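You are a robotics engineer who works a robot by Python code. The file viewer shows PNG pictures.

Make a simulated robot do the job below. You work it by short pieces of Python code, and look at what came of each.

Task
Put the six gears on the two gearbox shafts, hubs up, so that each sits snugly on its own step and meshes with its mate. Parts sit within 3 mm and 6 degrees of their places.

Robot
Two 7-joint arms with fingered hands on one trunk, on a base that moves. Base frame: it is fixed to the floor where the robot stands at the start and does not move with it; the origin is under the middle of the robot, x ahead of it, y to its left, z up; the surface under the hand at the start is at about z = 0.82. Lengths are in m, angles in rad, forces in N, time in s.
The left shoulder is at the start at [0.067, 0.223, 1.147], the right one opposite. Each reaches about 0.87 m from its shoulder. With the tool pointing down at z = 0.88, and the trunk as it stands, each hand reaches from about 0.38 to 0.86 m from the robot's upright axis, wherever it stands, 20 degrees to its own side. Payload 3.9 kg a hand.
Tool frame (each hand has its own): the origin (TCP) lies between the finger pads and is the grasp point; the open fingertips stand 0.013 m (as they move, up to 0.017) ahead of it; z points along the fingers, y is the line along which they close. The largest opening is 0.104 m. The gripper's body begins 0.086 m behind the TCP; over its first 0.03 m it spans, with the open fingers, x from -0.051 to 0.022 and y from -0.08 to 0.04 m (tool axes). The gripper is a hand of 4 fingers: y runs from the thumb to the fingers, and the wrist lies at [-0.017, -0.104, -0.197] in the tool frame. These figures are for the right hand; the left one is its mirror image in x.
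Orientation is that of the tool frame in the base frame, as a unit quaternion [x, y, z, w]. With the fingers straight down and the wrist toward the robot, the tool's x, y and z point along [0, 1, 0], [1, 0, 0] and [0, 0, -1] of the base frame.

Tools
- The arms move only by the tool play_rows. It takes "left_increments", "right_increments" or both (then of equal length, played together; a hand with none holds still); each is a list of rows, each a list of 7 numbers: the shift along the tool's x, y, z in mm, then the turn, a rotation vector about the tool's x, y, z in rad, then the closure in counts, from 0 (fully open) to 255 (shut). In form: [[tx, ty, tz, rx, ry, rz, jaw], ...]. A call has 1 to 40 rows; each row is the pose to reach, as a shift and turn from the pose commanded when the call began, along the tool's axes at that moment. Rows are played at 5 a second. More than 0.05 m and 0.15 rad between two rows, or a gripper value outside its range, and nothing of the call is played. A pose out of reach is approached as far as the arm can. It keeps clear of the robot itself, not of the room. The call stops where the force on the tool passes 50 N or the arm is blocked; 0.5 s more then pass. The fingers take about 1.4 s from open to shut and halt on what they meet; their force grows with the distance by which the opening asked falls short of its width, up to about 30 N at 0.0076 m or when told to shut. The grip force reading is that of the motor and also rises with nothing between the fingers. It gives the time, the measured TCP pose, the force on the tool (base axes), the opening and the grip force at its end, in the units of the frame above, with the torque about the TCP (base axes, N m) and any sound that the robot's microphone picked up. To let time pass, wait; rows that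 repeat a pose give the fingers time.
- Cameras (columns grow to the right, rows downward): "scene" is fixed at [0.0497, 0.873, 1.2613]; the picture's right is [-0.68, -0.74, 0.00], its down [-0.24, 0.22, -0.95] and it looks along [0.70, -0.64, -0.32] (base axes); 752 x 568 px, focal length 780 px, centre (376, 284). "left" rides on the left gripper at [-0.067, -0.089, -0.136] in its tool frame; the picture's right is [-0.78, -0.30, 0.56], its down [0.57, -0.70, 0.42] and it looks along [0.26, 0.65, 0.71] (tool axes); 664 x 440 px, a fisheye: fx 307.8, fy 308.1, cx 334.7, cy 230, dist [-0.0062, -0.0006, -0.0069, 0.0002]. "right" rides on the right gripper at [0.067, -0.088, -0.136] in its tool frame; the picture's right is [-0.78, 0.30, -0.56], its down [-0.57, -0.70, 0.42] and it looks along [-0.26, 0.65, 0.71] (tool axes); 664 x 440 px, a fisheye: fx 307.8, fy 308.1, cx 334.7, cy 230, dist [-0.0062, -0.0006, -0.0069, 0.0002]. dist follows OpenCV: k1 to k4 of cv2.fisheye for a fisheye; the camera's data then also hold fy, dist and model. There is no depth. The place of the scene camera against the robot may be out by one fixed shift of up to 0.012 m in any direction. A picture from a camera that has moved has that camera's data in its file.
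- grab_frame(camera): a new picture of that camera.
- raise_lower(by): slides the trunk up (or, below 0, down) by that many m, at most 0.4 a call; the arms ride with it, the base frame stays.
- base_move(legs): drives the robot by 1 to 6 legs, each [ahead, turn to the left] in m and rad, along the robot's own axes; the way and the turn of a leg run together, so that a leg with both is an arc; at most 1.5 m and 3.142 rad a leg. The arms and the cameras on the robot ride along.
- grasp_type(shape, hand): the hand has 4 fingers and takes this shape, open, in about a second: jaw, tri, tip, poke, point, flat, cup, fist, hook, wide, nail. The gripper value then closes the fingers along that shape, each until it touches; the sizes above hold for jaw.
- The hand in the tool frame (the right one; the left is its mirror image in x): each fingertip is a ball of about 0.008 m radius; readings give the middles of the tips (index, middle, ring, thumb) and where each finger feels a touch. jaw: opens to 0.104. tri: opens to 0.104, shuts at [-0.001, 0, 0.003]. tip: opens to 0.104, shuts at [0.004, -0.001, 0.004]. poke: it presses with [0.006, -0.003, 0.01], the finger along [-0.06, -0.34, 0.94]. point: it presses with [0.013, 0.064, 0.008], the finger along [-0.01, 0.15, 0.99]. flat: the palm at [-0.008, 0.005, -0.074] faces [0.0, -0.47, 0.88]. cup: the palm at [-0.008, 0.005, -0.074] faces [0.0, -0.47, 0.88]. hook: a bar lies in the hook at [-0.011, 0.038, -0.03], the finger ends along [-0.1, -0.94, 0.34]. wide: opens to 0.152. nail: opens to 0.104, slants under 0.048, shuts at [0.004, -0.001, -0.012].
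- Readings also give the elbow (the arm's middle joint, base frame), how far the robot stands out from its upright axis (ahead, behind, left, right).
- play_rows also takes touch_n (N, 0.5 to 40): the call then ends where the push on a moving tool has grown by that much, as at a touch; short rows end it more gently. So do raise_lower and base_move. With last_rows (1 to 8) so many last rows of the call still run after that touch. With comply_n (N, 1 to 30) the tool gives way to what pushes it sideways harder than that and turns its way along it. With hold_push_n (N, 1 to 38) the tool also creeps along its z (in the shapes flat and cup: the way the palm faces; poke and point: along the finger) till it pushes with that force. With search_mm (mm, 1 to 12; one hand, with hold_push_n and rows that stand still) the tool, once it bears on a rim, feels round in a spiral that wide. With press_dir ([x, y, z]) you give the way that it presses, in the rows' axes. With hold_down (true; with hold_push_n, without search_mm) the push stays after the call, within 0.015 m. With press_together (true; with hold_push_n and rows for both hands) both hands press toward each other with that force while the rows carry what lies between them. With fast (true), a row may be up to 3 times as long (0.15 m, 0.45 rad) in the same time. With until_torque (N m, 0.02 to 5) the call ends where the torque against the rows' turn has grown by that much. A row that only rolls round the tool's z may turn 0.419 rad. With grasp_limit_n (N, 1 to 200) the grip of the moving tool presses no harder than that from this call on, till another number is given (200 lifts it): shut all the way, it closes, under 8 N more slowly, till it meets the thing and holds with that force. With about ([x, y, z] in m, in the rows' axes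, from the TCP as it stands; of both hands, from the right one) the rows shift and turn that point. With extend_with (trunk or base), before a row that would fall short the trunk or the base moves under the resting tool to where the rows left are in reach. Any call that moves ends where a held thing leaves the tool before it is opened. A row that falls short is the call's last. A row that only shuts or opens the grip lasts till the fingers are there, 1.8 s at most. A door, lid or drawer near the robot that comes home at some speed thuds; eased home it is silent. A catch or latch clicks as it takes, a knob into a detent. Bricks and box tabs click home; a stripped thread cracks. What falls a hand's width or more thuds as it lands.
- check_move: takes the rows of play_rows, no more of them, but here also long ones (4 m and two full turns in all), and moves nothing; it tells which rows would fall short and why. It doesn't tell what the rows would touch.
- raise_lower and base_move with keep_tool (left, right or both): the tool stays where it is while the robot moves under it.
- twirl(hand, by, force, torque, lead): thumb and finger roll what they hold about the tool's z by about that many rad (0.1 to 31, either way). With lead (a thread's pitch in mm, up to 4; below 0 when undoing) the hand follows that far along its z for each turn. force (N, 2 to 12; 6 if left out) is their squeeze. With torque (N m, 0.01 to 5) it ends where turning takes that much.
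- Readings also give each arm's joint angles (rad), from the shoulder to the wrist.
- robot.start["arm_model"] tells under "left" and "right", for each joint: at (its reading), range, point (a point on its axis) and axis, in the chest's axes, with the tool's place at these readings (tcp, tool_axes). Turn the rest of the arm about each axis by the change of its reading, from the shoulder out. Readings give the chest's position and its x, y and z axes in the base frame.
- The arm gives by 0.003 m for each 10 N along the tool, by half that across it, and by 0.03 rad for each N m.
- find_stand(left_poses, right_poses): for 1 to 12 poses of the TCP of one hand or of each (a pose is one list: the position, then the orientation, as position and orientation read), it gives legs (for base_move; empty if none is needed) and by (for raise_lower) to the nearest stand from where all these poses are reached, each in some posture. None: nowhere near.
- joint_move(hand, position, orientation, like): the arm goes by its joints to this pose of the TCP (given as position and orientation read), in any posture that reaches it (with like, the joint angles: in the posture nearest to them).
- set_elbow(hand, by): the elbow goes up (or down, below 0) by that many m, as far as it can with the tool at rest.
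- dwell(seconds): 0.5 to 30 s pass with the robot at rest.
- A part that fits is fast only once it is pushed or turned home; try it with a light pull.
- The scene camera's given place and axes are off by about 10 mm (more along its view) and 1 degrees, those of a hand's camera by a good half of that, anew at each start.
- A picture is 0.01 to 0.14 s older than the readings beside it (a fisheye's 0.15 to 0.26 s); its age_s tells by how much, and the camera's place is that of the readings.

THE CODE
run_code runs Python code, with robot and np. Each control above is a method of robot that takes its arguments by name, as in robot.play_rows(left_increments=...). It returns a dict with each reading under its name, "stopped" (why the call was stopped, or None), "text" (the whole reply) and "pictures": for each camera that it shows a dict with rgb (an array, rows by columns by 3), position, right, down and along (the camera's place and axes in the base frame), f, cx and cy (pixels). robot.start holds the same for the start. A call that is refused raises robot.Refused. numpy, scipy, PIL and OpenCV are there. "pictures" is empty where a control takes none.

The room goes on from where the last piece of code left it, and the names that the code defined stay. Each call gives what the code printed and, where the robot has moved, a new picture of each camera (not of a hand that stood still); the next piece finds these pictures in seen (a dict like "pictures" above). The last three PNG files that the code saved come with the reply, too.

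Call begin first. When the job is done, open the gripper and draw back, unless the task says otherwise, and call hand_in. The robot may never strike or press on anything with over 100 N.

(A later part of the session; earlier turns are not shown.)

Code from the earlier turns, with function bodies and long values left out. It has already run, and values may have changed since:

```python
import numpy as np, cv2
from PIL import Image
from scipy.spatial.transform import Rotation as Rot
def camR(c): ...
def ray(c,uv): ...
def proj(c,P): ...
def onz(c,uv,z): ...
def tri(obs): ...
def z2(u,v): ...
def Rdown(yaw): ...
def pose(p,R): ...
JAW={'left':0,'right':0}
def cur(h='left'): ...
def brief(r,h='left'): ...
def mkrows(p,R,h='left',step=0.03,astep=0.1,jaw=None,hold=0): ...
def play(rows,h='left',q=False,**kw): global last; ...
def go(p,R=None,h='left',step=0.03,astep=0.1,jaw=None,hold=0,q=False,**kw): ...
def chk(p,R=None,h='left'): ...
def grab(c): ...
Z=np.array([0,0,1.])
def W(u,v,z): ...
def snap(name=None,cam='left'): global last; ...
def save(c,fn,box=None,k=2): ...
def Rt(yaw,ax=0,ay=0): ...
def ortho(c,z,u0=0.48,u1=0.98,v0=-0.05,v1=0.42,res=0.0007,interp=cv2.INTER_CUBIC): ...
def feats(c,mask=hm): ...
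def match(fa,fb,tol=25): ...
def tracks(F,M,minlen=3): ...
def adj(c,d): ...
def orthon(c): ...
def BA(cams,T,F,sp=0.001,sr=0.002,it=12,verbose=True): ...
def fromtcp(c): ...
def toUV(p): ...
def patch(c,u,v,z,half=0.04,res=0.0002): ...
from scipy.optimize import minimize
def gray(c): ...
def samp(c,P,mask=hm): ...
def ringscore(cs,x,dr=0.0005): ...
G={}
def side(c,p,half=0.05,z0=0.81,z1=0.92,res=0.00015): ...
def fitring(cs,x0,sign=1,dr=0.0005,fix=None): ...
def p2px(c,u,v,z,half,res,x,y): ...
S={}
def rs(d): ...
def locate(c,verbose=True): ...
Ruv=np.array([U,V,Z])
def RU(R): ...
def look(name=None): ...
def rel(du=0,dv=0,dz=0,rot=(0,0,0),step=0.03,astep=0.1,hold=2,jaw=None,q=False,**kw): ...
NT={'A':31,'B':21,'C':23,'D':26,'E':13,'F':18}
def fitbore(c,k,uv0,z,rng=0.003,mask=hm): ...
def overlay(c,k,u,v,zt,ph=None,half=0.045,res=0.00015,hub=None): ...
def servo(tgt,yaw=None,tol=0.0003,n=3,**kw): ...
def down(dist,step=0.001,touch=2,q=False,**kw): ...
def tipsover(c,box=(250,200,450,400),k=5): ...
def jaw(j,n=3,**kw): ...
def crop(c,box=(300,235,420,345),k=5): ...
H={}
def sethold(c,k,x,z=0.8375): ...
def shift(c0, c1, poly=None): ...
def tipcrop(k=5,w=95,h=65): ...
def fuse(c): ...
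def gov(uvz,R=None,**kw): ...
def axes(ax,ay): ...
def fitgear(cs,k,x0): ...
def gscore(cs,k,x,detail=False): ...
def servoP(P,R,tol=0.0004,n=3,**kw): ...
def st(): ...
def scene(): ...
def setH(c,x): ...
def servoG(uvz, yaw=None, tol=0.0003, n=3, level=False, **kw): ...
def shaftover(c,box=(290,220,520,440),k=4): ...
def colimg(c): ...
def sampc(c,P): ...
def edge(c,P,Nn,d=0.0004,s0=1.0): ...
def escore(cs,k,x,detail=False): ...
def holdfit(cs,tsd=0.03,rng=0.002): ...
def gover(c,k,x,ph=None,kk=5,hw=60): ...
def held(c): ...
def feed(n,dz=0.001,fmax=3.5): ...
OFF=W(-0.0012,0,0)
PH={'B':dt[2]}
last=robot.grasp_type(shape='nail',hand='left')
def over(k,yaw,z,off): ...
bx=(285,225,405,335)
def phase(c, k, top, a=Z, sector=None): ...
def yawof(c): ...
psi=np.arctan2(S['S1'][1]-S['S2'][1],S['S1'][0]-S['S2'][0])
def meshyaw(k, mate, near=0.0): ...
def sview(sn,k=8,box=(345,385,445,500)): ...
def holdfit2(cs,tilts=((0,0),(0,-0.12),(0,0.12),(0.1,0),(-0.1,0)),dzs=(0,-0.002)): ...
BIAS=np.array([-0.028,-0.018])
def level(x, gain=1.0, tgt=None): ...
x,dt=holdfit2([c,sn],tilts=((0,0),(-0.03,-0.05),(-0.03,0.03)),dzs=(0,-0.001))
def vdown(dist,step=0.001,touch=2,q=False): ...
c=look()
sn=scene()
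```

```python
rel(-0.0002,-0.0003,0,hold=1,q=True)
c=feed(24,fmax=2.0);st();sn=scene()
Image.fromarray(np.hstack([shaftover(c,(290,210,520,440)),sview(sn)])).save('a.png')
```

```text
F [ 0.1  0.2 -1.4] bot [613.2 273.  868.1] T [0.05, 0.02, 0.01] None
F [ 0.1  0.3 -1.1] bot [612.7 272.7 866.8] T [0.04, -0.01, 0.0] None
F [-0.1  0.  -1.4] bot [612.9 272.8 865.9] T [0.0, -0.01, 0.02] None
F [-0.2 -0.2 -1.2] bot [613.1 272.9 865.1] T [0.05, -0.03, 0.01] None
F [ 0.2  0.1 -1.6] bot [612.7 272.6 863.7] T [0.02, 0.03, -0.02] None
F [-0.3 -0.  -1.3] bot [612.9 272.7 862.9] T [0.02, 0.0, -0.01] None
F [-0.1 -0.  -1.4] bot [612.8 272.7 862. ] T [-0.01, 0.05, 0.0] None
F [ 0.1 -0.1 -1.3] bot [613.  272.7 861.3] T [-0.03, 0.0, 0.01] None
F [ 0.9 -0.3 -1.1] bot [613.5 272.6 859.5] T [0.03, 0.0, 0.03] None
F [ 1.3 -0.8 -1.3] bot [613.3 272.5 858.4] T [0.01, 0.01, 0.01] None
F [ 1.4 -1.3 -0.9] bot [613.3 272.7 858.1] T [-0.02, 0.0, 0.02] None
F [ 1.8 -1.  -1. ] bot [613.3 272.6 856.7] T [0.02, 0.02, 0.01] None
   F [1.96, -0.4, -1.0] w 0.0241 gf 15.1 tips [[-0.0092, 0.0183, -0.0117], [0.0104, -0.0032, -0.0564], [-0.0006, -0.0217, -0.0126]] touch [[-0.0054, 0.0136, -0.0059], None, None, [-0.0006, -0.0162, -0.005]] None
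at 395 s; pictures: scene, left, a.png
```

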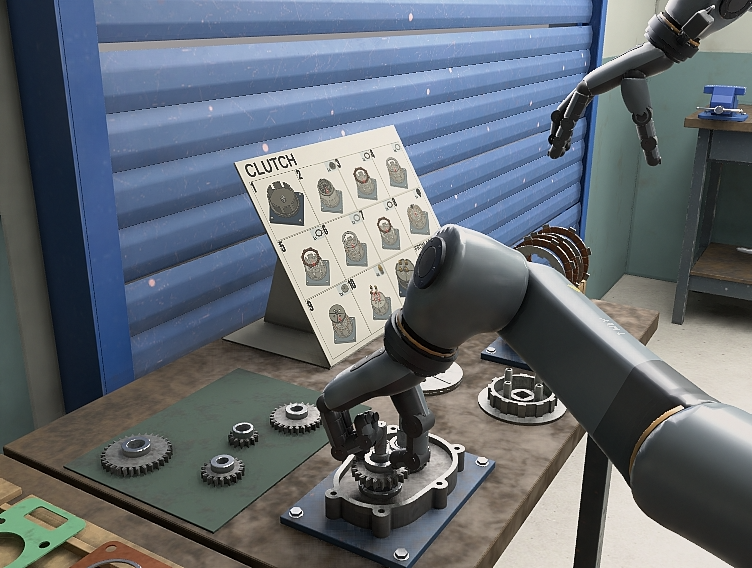

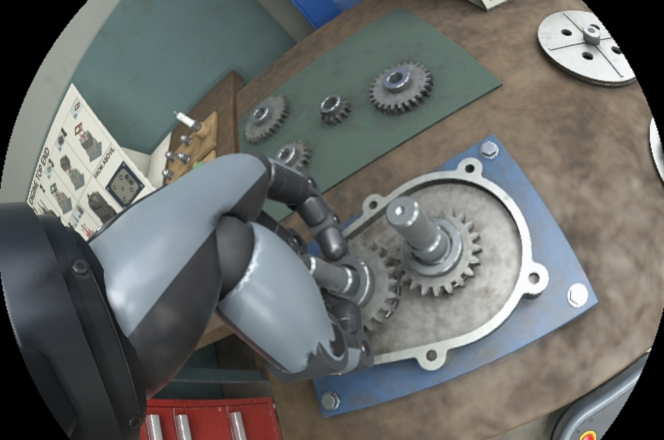

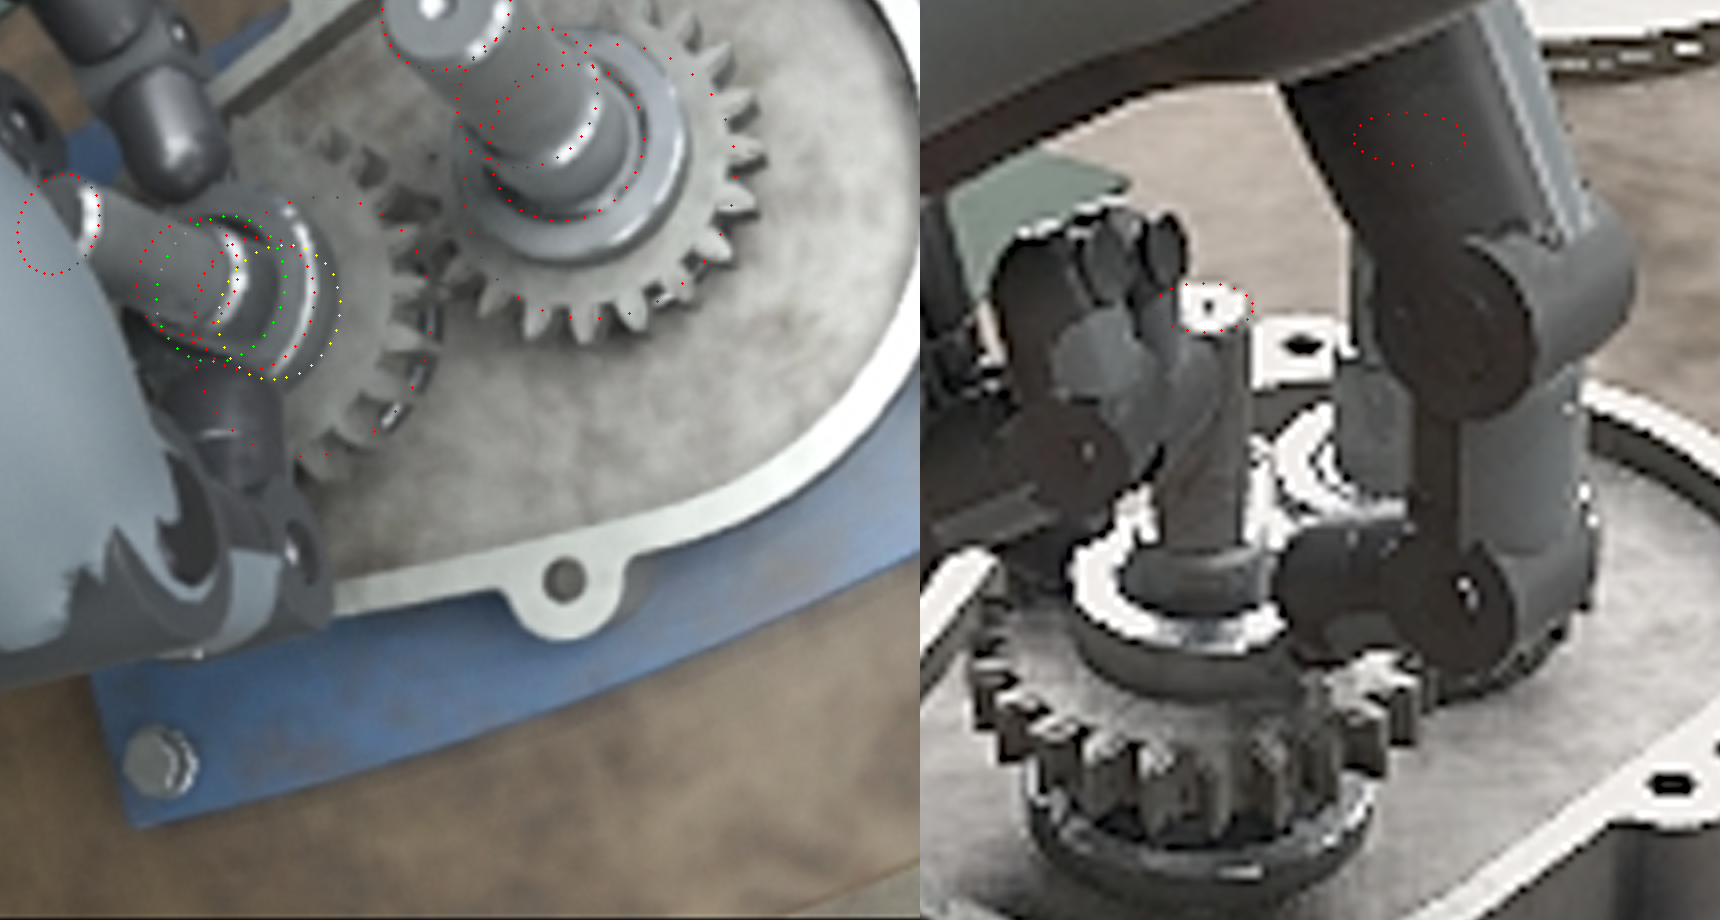

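```python
def feed(n,dz=0.001,fmax=2.5,zstop=None):
    f=Ruv@np.array(last.get('left_mean force') or [0,0,0])
    for i in range(n):
        lat=np.clip(f[:2]*0.00018,-0.0005,0.0005)*(np.abs(f[:2])>0.5)
        rel(lat[0],lat[1],-dz,hold=4,q=True);c=locate(snap(),False);f=Ruv@np.array(last.get('left_mean force') or last['left_wrist_force'])
        b=held(c)[1]
        print('F',f.round(1),'bot',(b*1000).round(1),'T',last['left_ft_torque'],'w',last['left_grip_width'],last['stopped'])
        if f[2]>fmax or np.hypot(f[0],f[1])>5 or last['stopped'] or (zstop and b[2]<zstop):break
    return c
c=feed(13,fmax=1.5);st();sn=scene()
Image.fromarray(np.hstack([shaftover(c,(290,210,520,440)),sview(sn)])).save('a.png')
```

```text
F [ 0.5 -0.9 -1.4] bot [613.5 272.4 855.8] T [0.01, 0.01, -0.01] w 0.0236 None
F [ 1.2 -1.1 -1.1] bot [613.3 272.3 854.8] T [-0.02, -0.02, -0.01] w 0.0236 None
F [ 0.1 -1.  -1.5] bot [613.4 272.3 854. ] T [0.02, 0.04, 0.05] w 0.0236 None
F [-0.3 -0.5 -1. ] bot [613.4 272.2 852.6] T [-0.02, 0.01, 0.01] w 0.0236 None
F [ 0.3 -0.2 -1.6] bot [613.3 272.1 851.4] T [0.01, 0.02, 0.01] w 0.024 None
F [ 0.1 -0.5 -1.3] bot [613.6 272.2 850.9] T [0.0, 0.02, 0.01] w 0.0239 None
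F [ 0.2  0.1 -1.3] bot [613.4 272.  849.3] T [0.03, 0.03, 0.0] w 0.0239 None
F [ 0.1 -0.1 -1.5] bot [613.5 272.2 848.6] T [-0.02, -0.01, 0.01] w 0.0239 None
F [ 0.   0.  -1.6] bot [613.3 272.1 847.5] T [0.01, 0.02, -0.01] w 0.0239 None
F [ 0.   0.  -1.1] bot [613.6 272.2 846.9] T [0.02, 0.01, -0.02] w 0.0239 None
F [0.3 0.3 0.5] bot [613.2 271.9 846.2] T [0.01, -0.03, 0.03] w 0.0242 None
F [-0.  -0.   2.3] bot [613.2 271.9 846.3] T [0.01, 0.0, -0.02] w 0.0242 None
   F [0.0, -0.04, 2.32] w 0.0242 gf 14.8 tips [[-0.0093, 0.0195, -0.0118], [0.0104, -0.0032, -0.0564], [0.0, -0.0211, -0.0126]] touch [[-0.0051, 0.0142, -0.0055], None, None, [-0.0017, -0.0162, -0.0054]] None
at 408 s; pictures: scene, left, a.png
```

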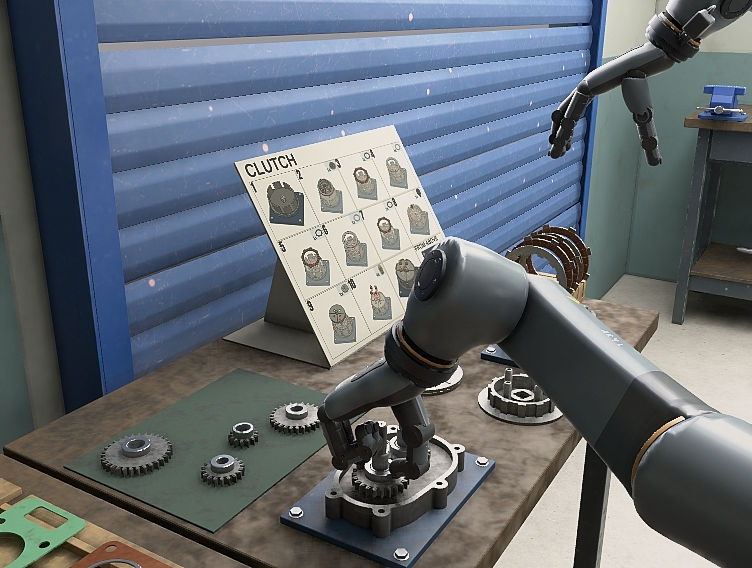

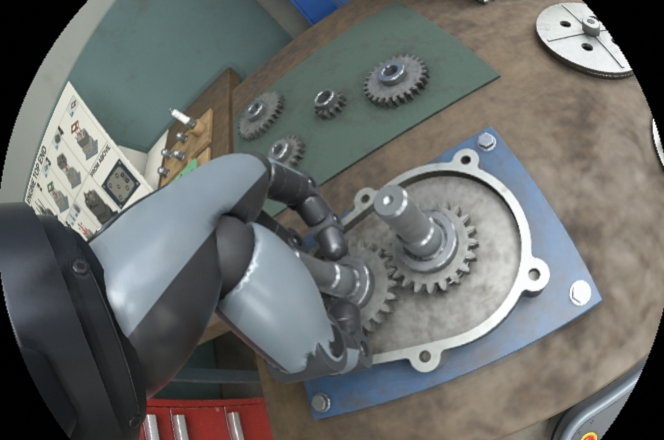

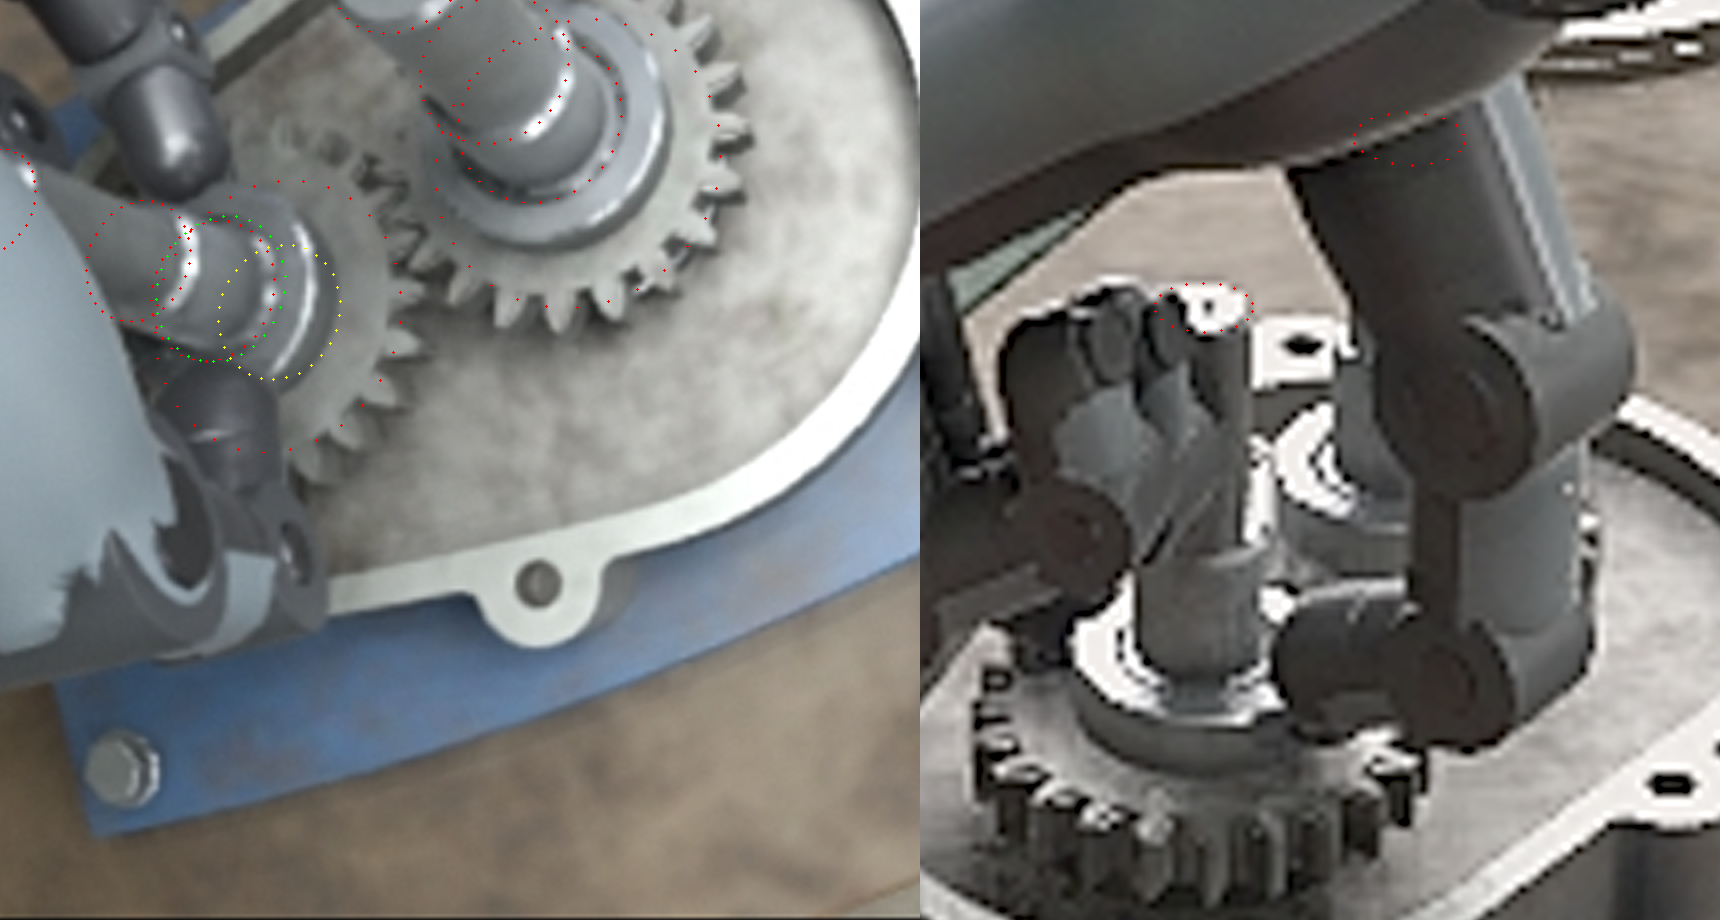

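```python
rel(0,0,0.0008,hold=1,q=True)
jaw(160,n=4);H.clear()
rel(0,0.002,0.004,step=0.002,hold=0,q=True)
rel(0,0,0.07,step=0.005,hold=1,touch_n=4)
gov((0.645,0.31,0.96),Rt(0.3),hold=3);c=look();sn=scene()
PH['B']=phase(c,'B',W(*S['S2'][:2],0.8635))[0];PH['C']=phase(c,'C',W(*S['S1'][:2],0.8635))[0]
def meshval(k2,k1): return ((psi-PH[k2])*NT[k2]/(2*np.pi)+(psi+np.pi-PH[k1])*NT[k1]/(2*np.pi))%1
print(PH,meshval('B','C'))
Image.fromarray(np.hstack([cv2.resize(patch(c,0.6125,0.248,0.8555,0.06,0.00013),(920,920)),sview(sn,8,(345,385,445,500))])).save('a.png')
```

```text
t 410.4 stop: None | p [0.5028, 0.4478, 0.8576] F [0.7, 0.1, 2.5] T [0.0, -0.07, -0.01] w 0.0407 gf 0.0
  tips [[-0.0098, 0.0278, -0.0117], [0.0121, -0.0043, -0.046], [0.0304, -0.0075, -0.054], [0.0003, -0.0282, -0.0133]] touch [[-0.0086, 0.0237, -0.0037], None, None, None] mF [-0.07, 0.2, 1.9]
t 414.8 stop: None | p [0.5028, 0.4485, 0.931] F [0.2, -0.5, 0.1] T [0.01, 0.01, 0.02] w 0.0385 gf 0.1
t 416.7 stop: None | p [0.5262, 0.4883, 0.959] F [0.1, -0.8, -0.4] T [0.01, -0.01, -0.03] w 0.0385 gf 0.0
loc: inl 255 / 288 tcp(vis) [645.5296 311.0541 959.5304] read [647.0006 310.9881 959.    ] rot(vis)-down [ 2.1813  6.5477 -3.6572]
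{'B': np.float64(0.03176565248888442), 'C': np.float64(-0.06534098188458506)} 0.4208742809512458
at 417 s; pictures: scene, left, a.png
```

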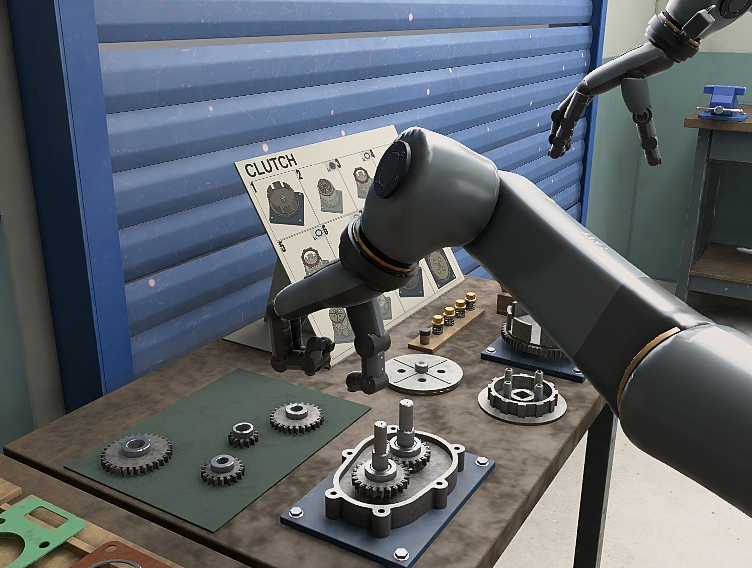

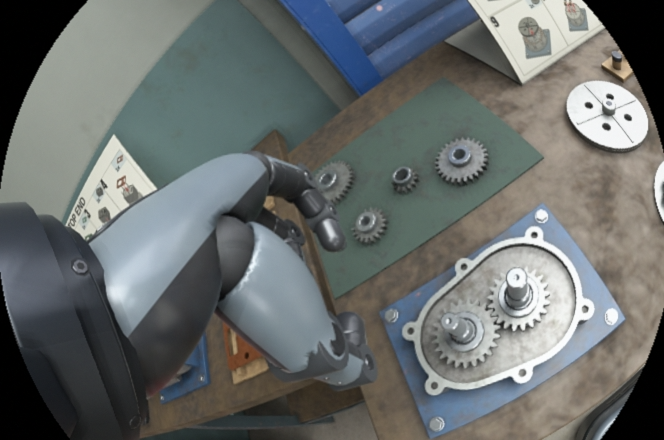

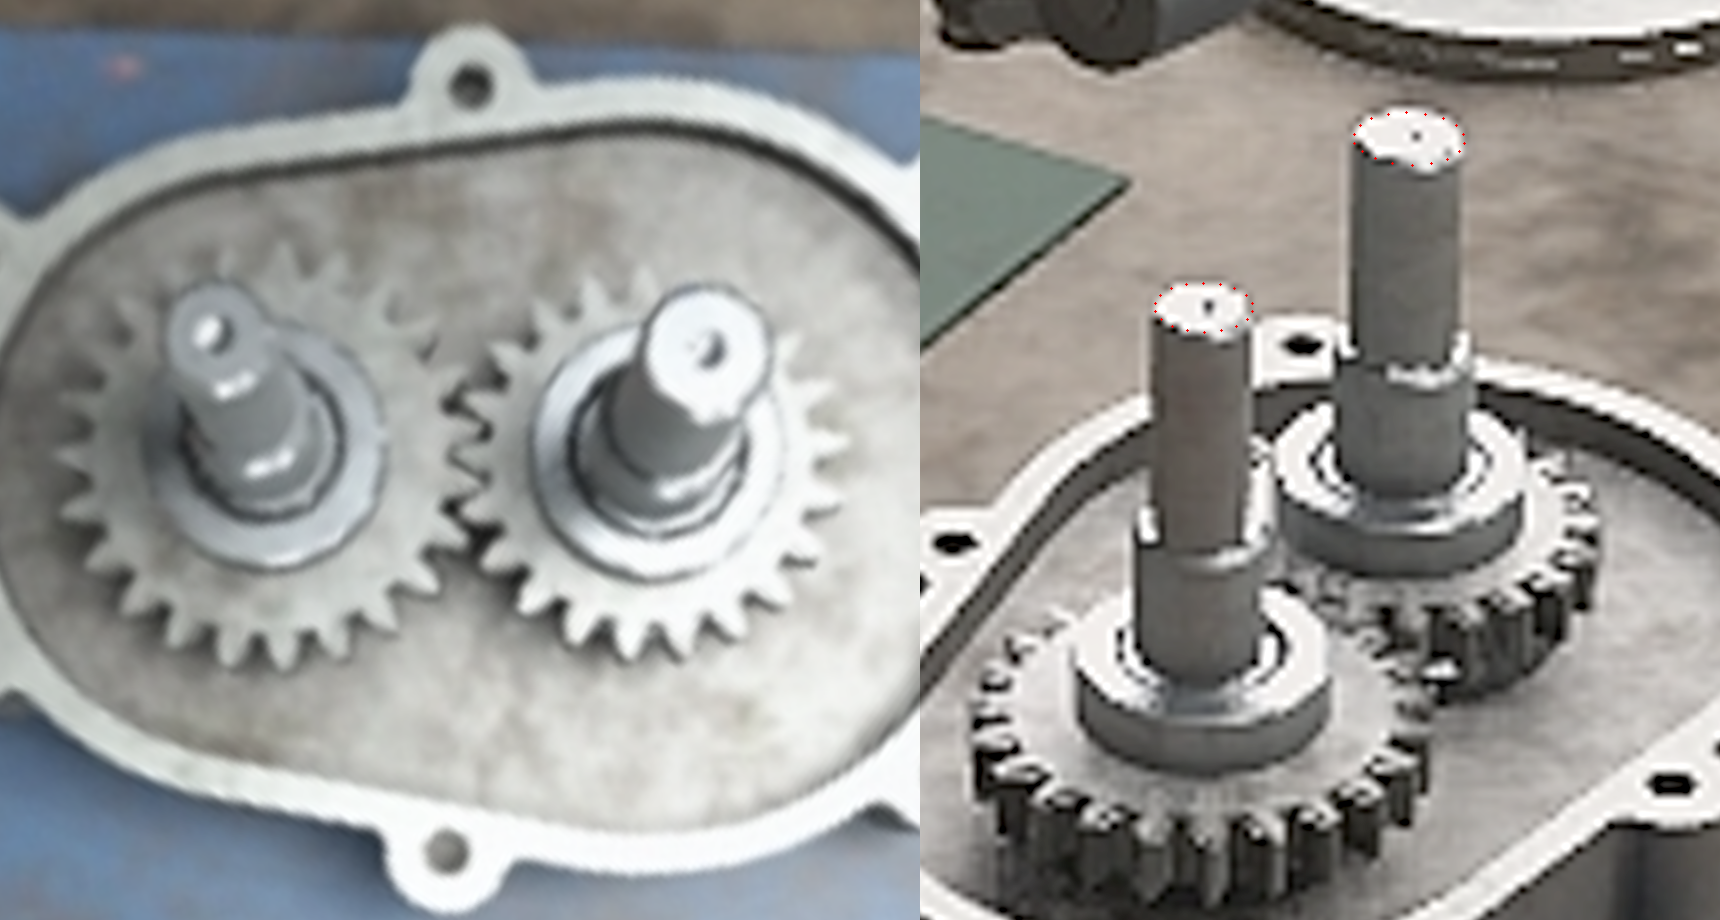

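```python
HR={'A':0.0146,'C':0.0152,'D':0.0126,'E':0.0113,'F':0.0118}
def jawfor(gap):  # nail shape: counts for a given gap
    return int(round(172+(0.0342-gap)/0.00040))
def approach(k,yaw=0.3,clear=0.0045):
    j=jawfor(2*HR[k]+clear)
    gov((G[k][0]-0.02,G[k][1]+0.03,0.90),Rt(yaw),jaw=j,hold=3,q=True);c=look()
    x,s_=fitbore(c,k,G[k],0.8375,0.005);print('found',x,'score',s_,'moved',(x-G[k][:2])*1000)
    if s_<0.1: raise Exception('gear not found')
    G[k][:2]=x
    off=np.array([-0.0058,-0.0012,0]);P,R=over(k,yaw,0.850,off);go(P-OFF,R,hold=3,step=0.012,q=True)
    for i in range(2):
        c=look();x,s_=fitbore(c,k,G[k],0.8375,0.003);e=toUV(W(*x,0)-c['vp']-c['vR']@off)[0];print('err',e[:2]*1000,s_)
        if s_<0.06: raise Exception('gear not found')
        dz=0.840-c['vp'][2] if i==0 else 0
        rel(e[0],e[1],dz,hold=3,step=0.003,q=True)
    G[k][:2]=x
    return look()
c=approach('A');st();print(last['left_joint angles'])
Image.fromarray(tipsover(c)).save('a.png')
```

```text
loc: inl 27 / 29 tcp(vis) [861.678  357.454  900.7711] read [863.2238 357.5703 899.3   ] rot(vis)-down [ 1.5795 -5.3524 -5.4733]
found [0.8806 0.3281] score 0.2800894030072312 moved [-0.6416  0.1976]
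loc: inl 21 / 31 tcp(vis) [882.2719 333.4291 851.8963] read [882.238 334.103 850.3  ] rot(vis)-down [-0.1057 -5.4712  1.852 ]
err [-0.3817  0.0181] 0.18966317654240006
loc: inl 19 / 25 tcp(vis) [880.8759 334.077  839.2408] read [881.524  333.4865 838.9   ] rot(vis)-down [-0.6992 -4.6448  3.2068]
err [ 0.8112 -0.4895] 0.14802511338824792
loc: inl 17 / 22 tcp(vis) [881.5495 332.5659 839.1999] read [882.3975 332.5883 838.3   ] rot(vis)-down [-0.6613 -5.4329  3.446 ]
   F [-0.21, 0.08, -0.01] w 0.0335 gf 0.1 tips [[-0.009, 0.0233, -0.0115], [0.011, -0.003, -0.0464], [-0.0006, -0.0254, -0.0131]] touch None None
[1.098, 0.562, -0.733, 0.59, 0.948, -0.845, 0.173]
at 423 s; pictures: scene, left, a.png
```

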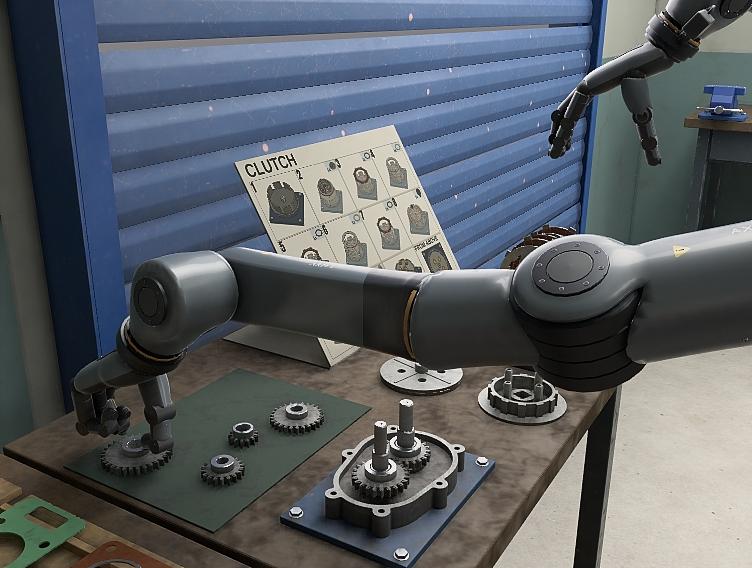

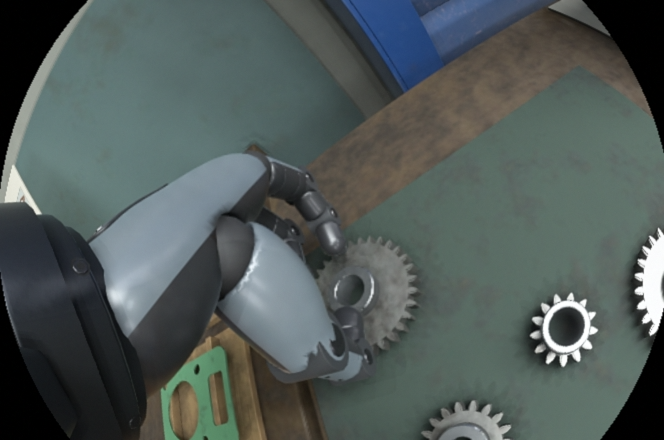

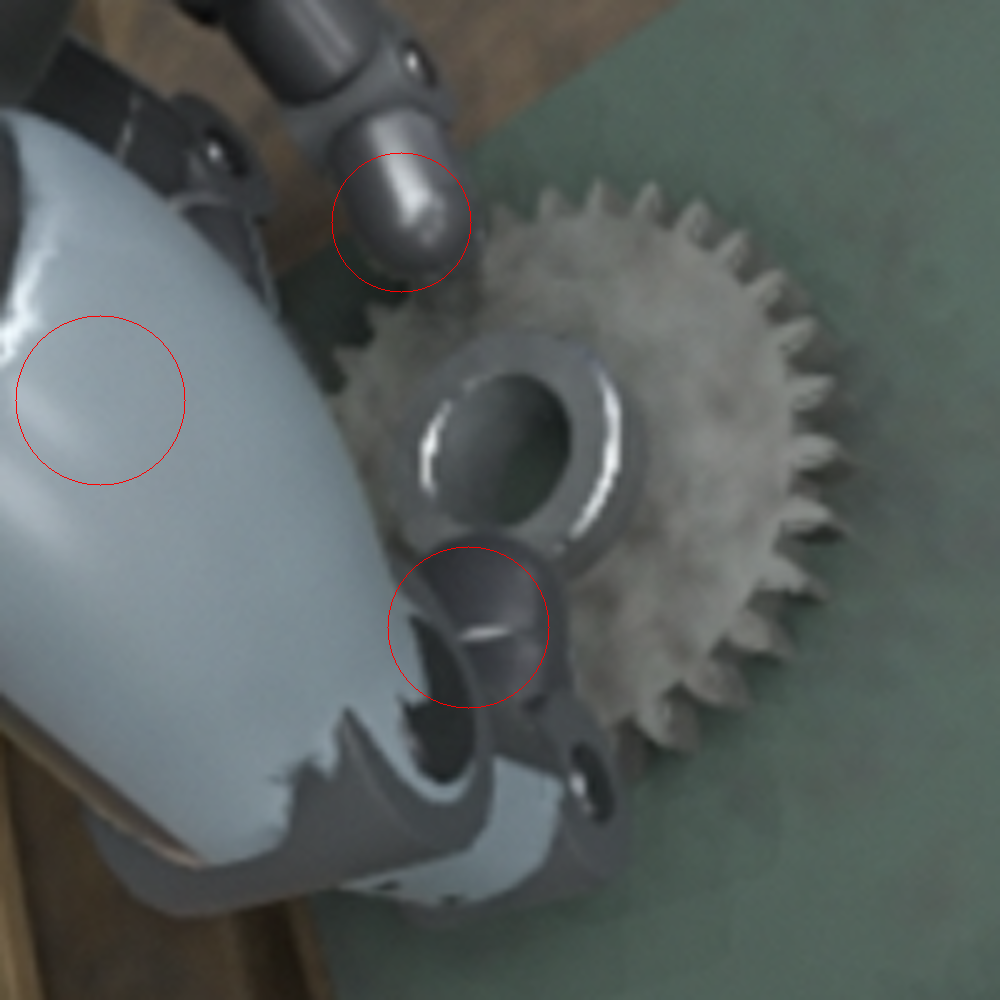

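```python
def grip(k,force,pre=-0.03):
    p0,R0=cur();ax=Ruv@R0[:,0]
    rel(0,0,0,rot=ax*pre,hold=1,q=True)
    vdown(0.006,0.0015,2,q=True)
    if not last['stopped']: vdown(0.009,0.0005,1.5)
    c=look();st()
    if c['vp'][2]>0.8305: print('HIGH TOUCH');return None
    jaw(255,n=5,grasp_limit_n=5)
    jaw(255,n=6,grasp_limit_n=force);c0=look()
    x,s_=fitbore(c0,k,G[k],0.8375,0.004);print(x,s_);H.clear();H['k']=k;setH(c0,np.r_[x,0.8375,0,0])
    ims=[crop(c0,bx,4)]
    for i in range(6):
        rel(0,0,0.001,step=0.0005,hold=5,q=True);st();c=locate(snap(),False);print('    z',round(c['vp'][2]*1000,1),shift(H['ref'],c))
        if i%2==1:ims.append(crop(c,bx,4))
    Image.fromarray(np.hstack(ims)).save('a.png')
    return c
c=grip('A',20)
save(grab('scene'),'b.png',(60,390,200,500),7)
```

```text
t 428.2 stop: stopped in row 13 (left hand): the force on the tool changed by as much as was asked; the commanded pose now lies on the row's line, as far along as the tool got | p [0.7453, 0.5787, 0.8279] F [-0.5, 0.4, 0.7] T [0.0, -0.01, 0.02] w 0.0336 gf 0.0
loc: inl 13 / 24 tcp(vis) [881.7845 332.9863 828.2548] read [883.0298 332.602  827.9   ] rot(vis)-down [  1.5045 -24.5231   2.5137]
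   F None w 0.0336 gf 0.0 tips [[-0.009, 0.0233, -0.0115], [0.011, -0.003, -0.0464], [-0.0007, -0.0261, -0.0128]] touch [None, None, None, [-0.0025, -0.0234, -0.0057]] stopped in row 13 (left hand): the force on the tool changed by as much as was asked; the commanded pose now lies on the row's line, as far along as the tool got
t 429.8 stop: None | p [0.7433, 0.579, 0.829] F [-2.4, -1.6, 1.0] T [0.01, 0.01, -0.03] w 0.0246 gf 4.8
  tips [[-0.0091, 0.0182, -0.0118], [0.0114, -0.0029, -0.0531], [0.0298, -0.0067, -0.0621], [-0.0012, -0.0216, -0.0128]] touch [[-0.007, 0.014, -0.0113], None, None, [-0.0015, -0.0165, -0.0127]] mF [-1.48, -0.65, 1.31]
t 431.1 stop: None | p [0.7438, 0.5789, 0.829] F [-1.4, -0.7, 1.3] T [0.05, 0.02, 0.03] w 0.0238 gf 20.3
  tips [[-0.0086, 0.0177, -0.0122], [0.0106, -0.0018, -0.0567], [0.03, -0.005, -0.0637], [0.0, -0.0221, -0.0135]] touch [[-0.0076, 0.0125, -0.0081], None, None, [-0.0012, -0.0154, -0.0101]] mF [-1.69, -1.26, 1.28]
loc: inl 12 / 21 tcp(vis) [881.0007 332.7886 829.1877] read [881.6559 333.2364 829.    ] rot(vis)-down [  0.0401 -25.3572   4.3907]
[0.8812 0.328 ] 0.12446689854400983
in hand [-4.7635  0.3714 -8.3055] [  -0.0156   25.3545 -999.6785]
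   F [-0.26, -0.46, -1.08] w 0.0236 gf 19.6 tips [[-0.0086, 0.0177, -0.0122], [0.0106, -0.0018, -0.0567], [0.0008, -0.0205, -0.0132]] touch [[-0.0068, 0.0125, -0.0078], None, None, [-0.0001, -0.0165, -0.01]] None
    z 829.2 (array([-0.53,  0.22]), np.float64(0.94))
   F [-0.62, 0.02, -1.51] w 0.0236 gf 19.9 tips [[-0.0086, 0.0177, -0.0122], [0.0106, -0.0018, -0.0567], [0.0002, -0.0223, -0.0131]] touch [[-0.0068, 0.0129, -0.0081], None, None, [-0.0016, -0.0162, -0.0096]] None
    z 829.2 (array([0.17, 0.05]), np.float64(0.97))
   F [-0.07, -0.09, -2.49] w 0.0235 gf 20.1 tips [[-0.0086, 0.0177, -0.0122], [0.0106, -0.0018, -0.0567], [0.0002, -0.0223, -0.0131]] touch [[-0.007, 0.0133, -0.0085], None, None, [-0.0013, -0.016, -0.0097]] None
    z 830.4 (array([0.39, 0.19]), np.float64(0.88))
   F [0.17, 0.08, -2.48] w 0.0235 gf 19.8 tips [[-0.0086, 0.0177, -0.0122], [0.0106, -0.0018, -0.0567], [0.0002, -0.0223, -0.0131]] touch [[-0.007, 0.0136, -0.0082], None, None, [-0.0009, -0.0155, -0.0104]] None
    z 830.9 (array([0.4, 0.2]), np.float64(0.88))
   F [0.24, -0.09, -2.55] w 0.0235 gf 19.9 tips [[-0.0086, 0.0177, -0.0122], [0.0106, -0.0018, -0.0567], [0.0002, -0.0223, -0.0131]] touch [[-0.0069, 0.0132, -0.0076], None, None, [-0.0008, -0.0163, -0.0104]] None
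    z 831.6 (array([0.4, 0.2]), np.float64(0.86))
   F [0.25, 0.04, -2.53] w 0.0235 gf 19.4 tips [[-0.0086, 0.0177, -0.0122], [0.0106, -0.0018, -0.0567], [0.0002, -0.0223, -0.0131]] touch [[-0.0062, 0.0129, -0.0084], None, None, [-0.0011, -0.0157, -0.01]] None
    z 832.5 (array([0.42, 0.19]), np.float64(0.84))
at 441 s; pictures: scene, left, a.png, b.png
```

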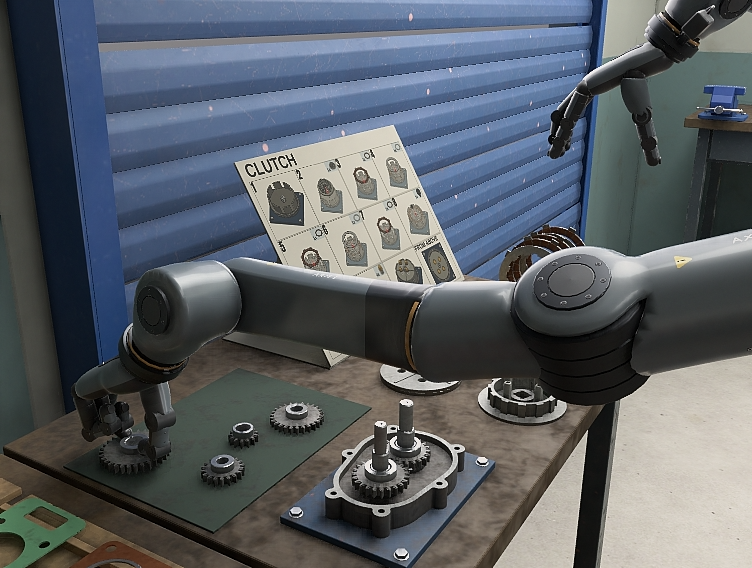

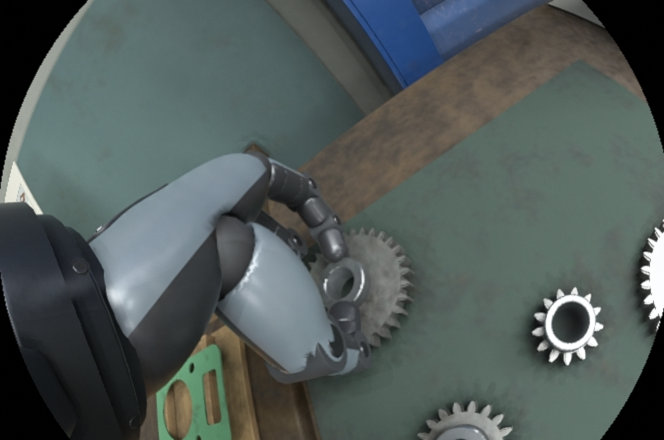

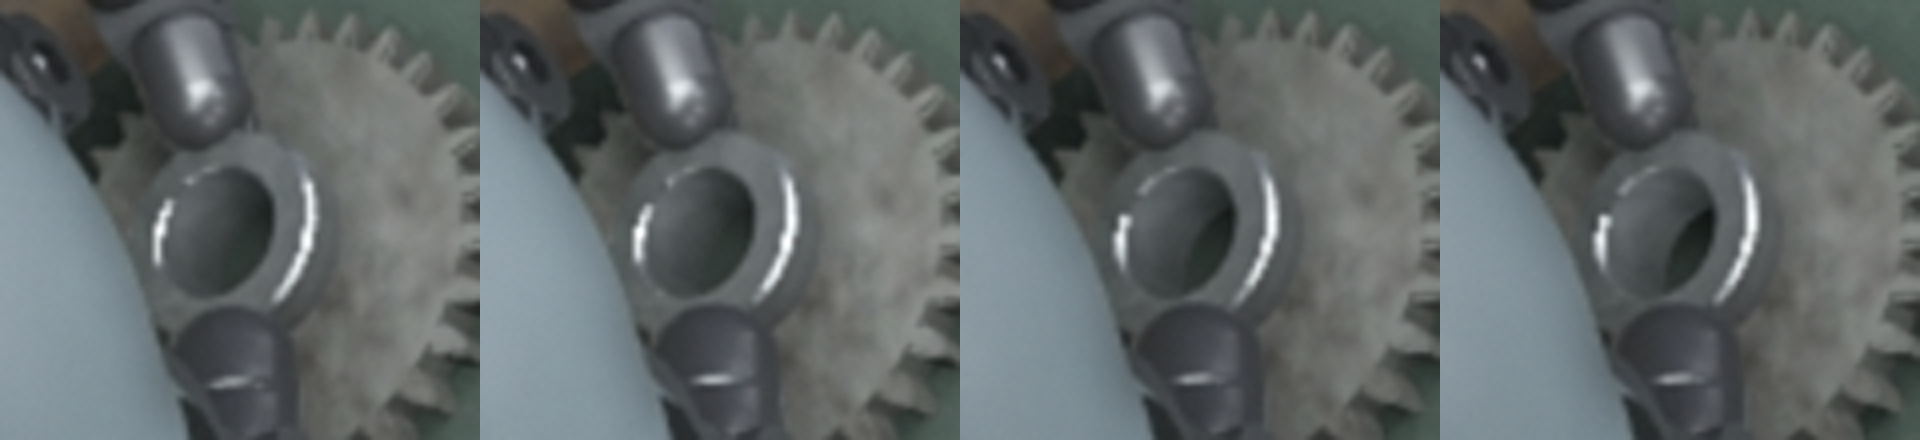

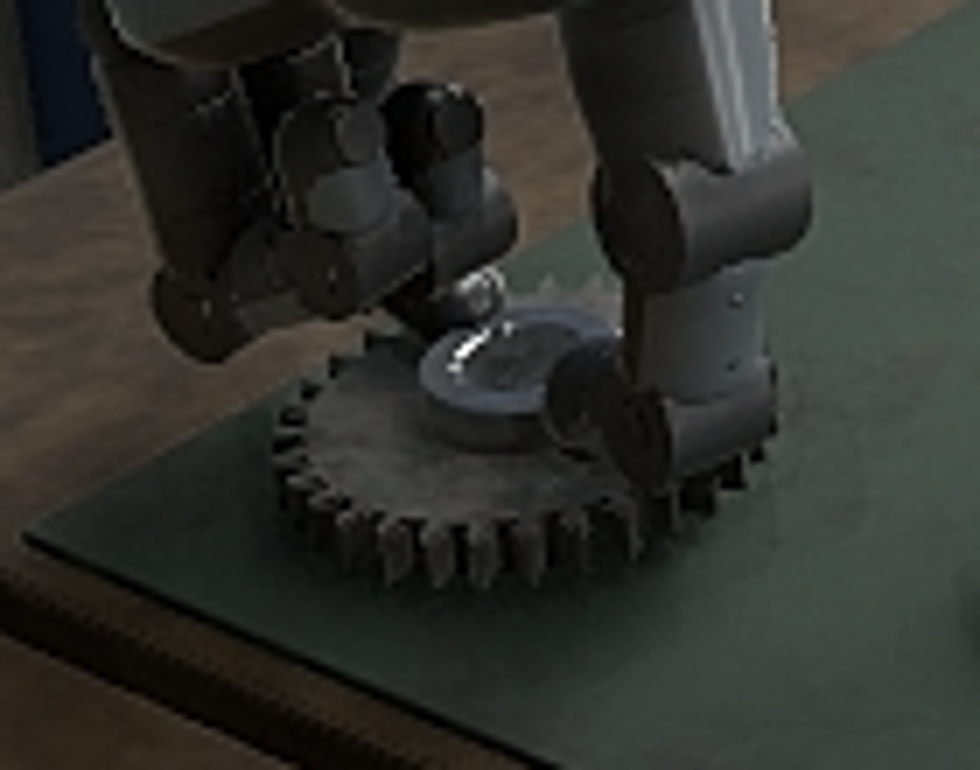

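```python
c1=c
rel(0,0,0.012,step=0.003,hold=0,q=True)
rel(-0.01,-0.11,0,step=0.008,hold=4,q=True);st();c=look();print(shift(c1,c))
rel(0,0,0.012,step=0.003,hold=0,q=True)
rel(-0.12,0.01,0,step=0.008,hold=4,q=True);st();c=look();print(shift(c1,c))
sn=scene();x,dt=holdfit2([c,sn],tilts=((-0.03,-0.02),(-0.03,-0.1)),dzs=(0,-0.001));print(held(c))
Image.fromarray(np.hstack([gover(c,'A',x,dt[2],5,80),gover(sn,'A',x,dt[2],8,50)])).save('a.png')
```

```text
F [0.31, -0.06, -2.44] w 0.0234 gf 20.0 tips [[-0.0086, 0.0177, -0.0122], [0.0106, -0.0018, -0.0567], [-0.001, -0.0219, -0.0135]] touch [[-0.0063, 0.0131, -0.0074], None, None, [-0.0005, -0.0157, -0.0092]] None
loc: inl 35 / 43 tcp(vis) [872.5724 222.46   845.8296] read [871.7036 222.2191 845.4   ] rot(vis)-down [  2.7355 -24.7247   1.8261]
(array([ 0.03, -0.08]), np.float64(0.88))
   F [0.05, -0.02, -2.29] w 0.0224 gf 19.6 tips [[-0.0087, 0.0181, -0.0111], [0.0106, -0.0018, -0.0567], [-0.0014, -0.0214, -0.0123]] touch [[-0.0065, 0.0137, -0.0068], None, None, [-0.0008, -0.0161, -0.0082]] None
loc: inl 84 / 115 tcp(vis) [752.3267 232.4943 856.9603] read [752.9529 232.8888 856.6   ] rot(vis)-down [  2.5315 -26.5027   2.8095]
(array([1.68, 0.97]), np.float64(0.8))
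   2.013 [752.  227.5 863.9 -45.8 -35. ]
   2.012 [752.  227.6 863.9 -50.2 -32.3]
   2.012 [751.9 227.6 864.  -48.1 -32. ]
(array([0.7525, 0.2277, 0.8653]), array([0.7525, 0.2278, 0.8483]), array([-0.0011, -0.0025,  1.    ]))
at 452 s; pictures: scene, left, a.png
```

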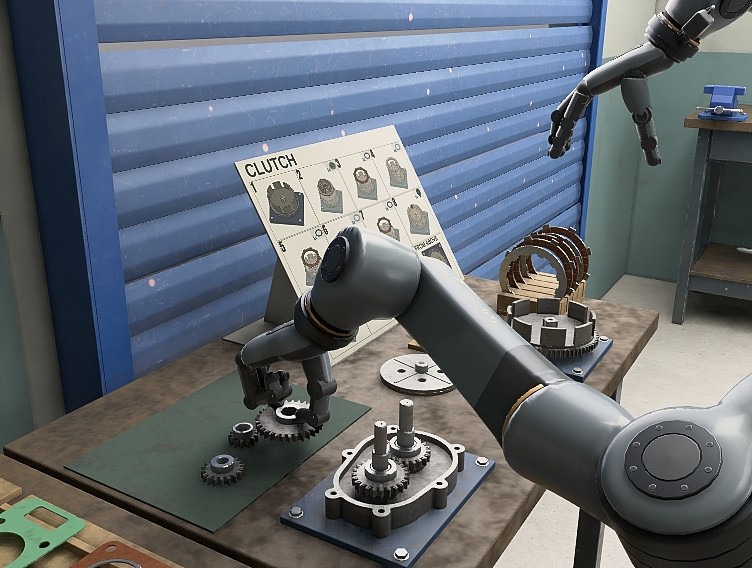

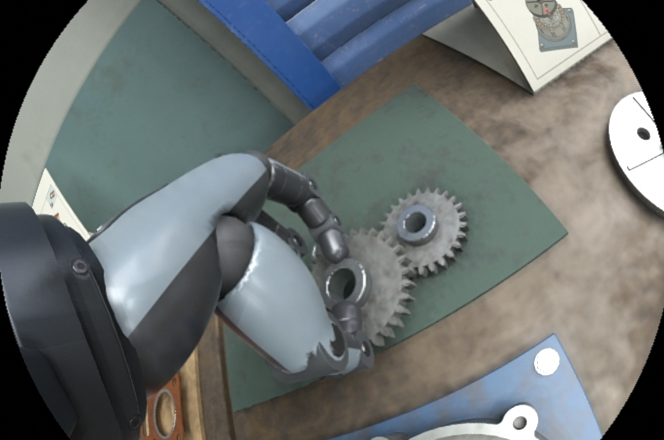

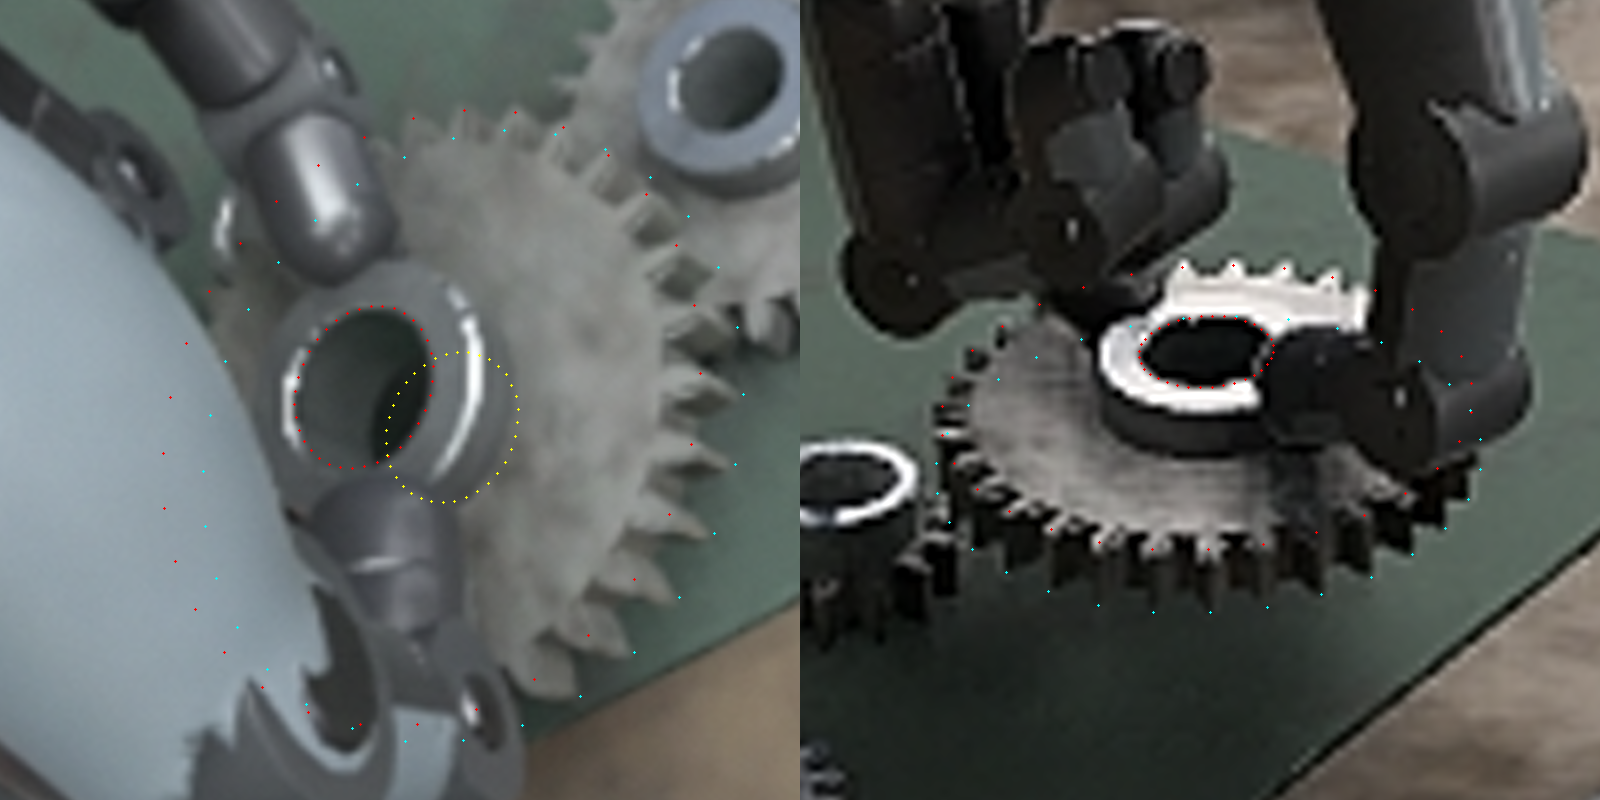

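```python
setH(c,np.r_[x[:3],x[3:]-BIAS]);c1=c
rel(-0.005,0,0.075,step=0.006,hold=0,q=True)
t,b,a=held(c)
rel(S['S2'][0]-b[0]+0.005,S['S2'][1]-b[1],0,step=0.006,hold=4,q=True);st();c=look();print(shift(c1,c),held(c))
sn=scene();x,dt=holdfit2([c,sn],tilts=((-0.03,-0.02),(-0.03,-0.1)),dzs=(0,-0.0015))
Image.fromarray(np.hstack([gover(c,'A',x,dt[2],5,80),gover(sn,'A',x,dt[2],8,50)])).save('a.png')
```

```text
in hand [-5.0148 -0.1826 -6.9524] [  20.3459    9.562  -999.7473]
   F [-0.16, 0.04, -2.52] w 0.0216 gf 20.0 tips [[-0.009, 0.0172, -0.0102], [0.0106, -0.0018, -0.0567], [0.0007, -0.0223, -0.0123]] touch [[-0.0062, 0.0133, -0.0052], None, None, [0.0002, -0.0156, -0.0056]] None
loc: inl 159 / 211 tcp(vis) [610.9481 229.8135 932.0869] read [611.148  230.2785 932.3   ] rot(vis)-down [  2.4731 -26.8918   2.9736]
(array([-0.26,  1.33]), np.float64(0.51)) (array([0.6106, 0.2248, 0.939 ]), array([0.6109, 0.2245, 0.922 ]), array([-0.0174,  0.0179,  0.9997]))
   1.897 [ 609.8  225.9  937.4  -73.8 -129.2]
   1.855 [ 610.4  225.9  937.2  -75.7 -113.8]
   1.565 [610.2 225.7 937.1 -97.8 -12.8]
at 461 s; pictures: scene, left, a.png
```

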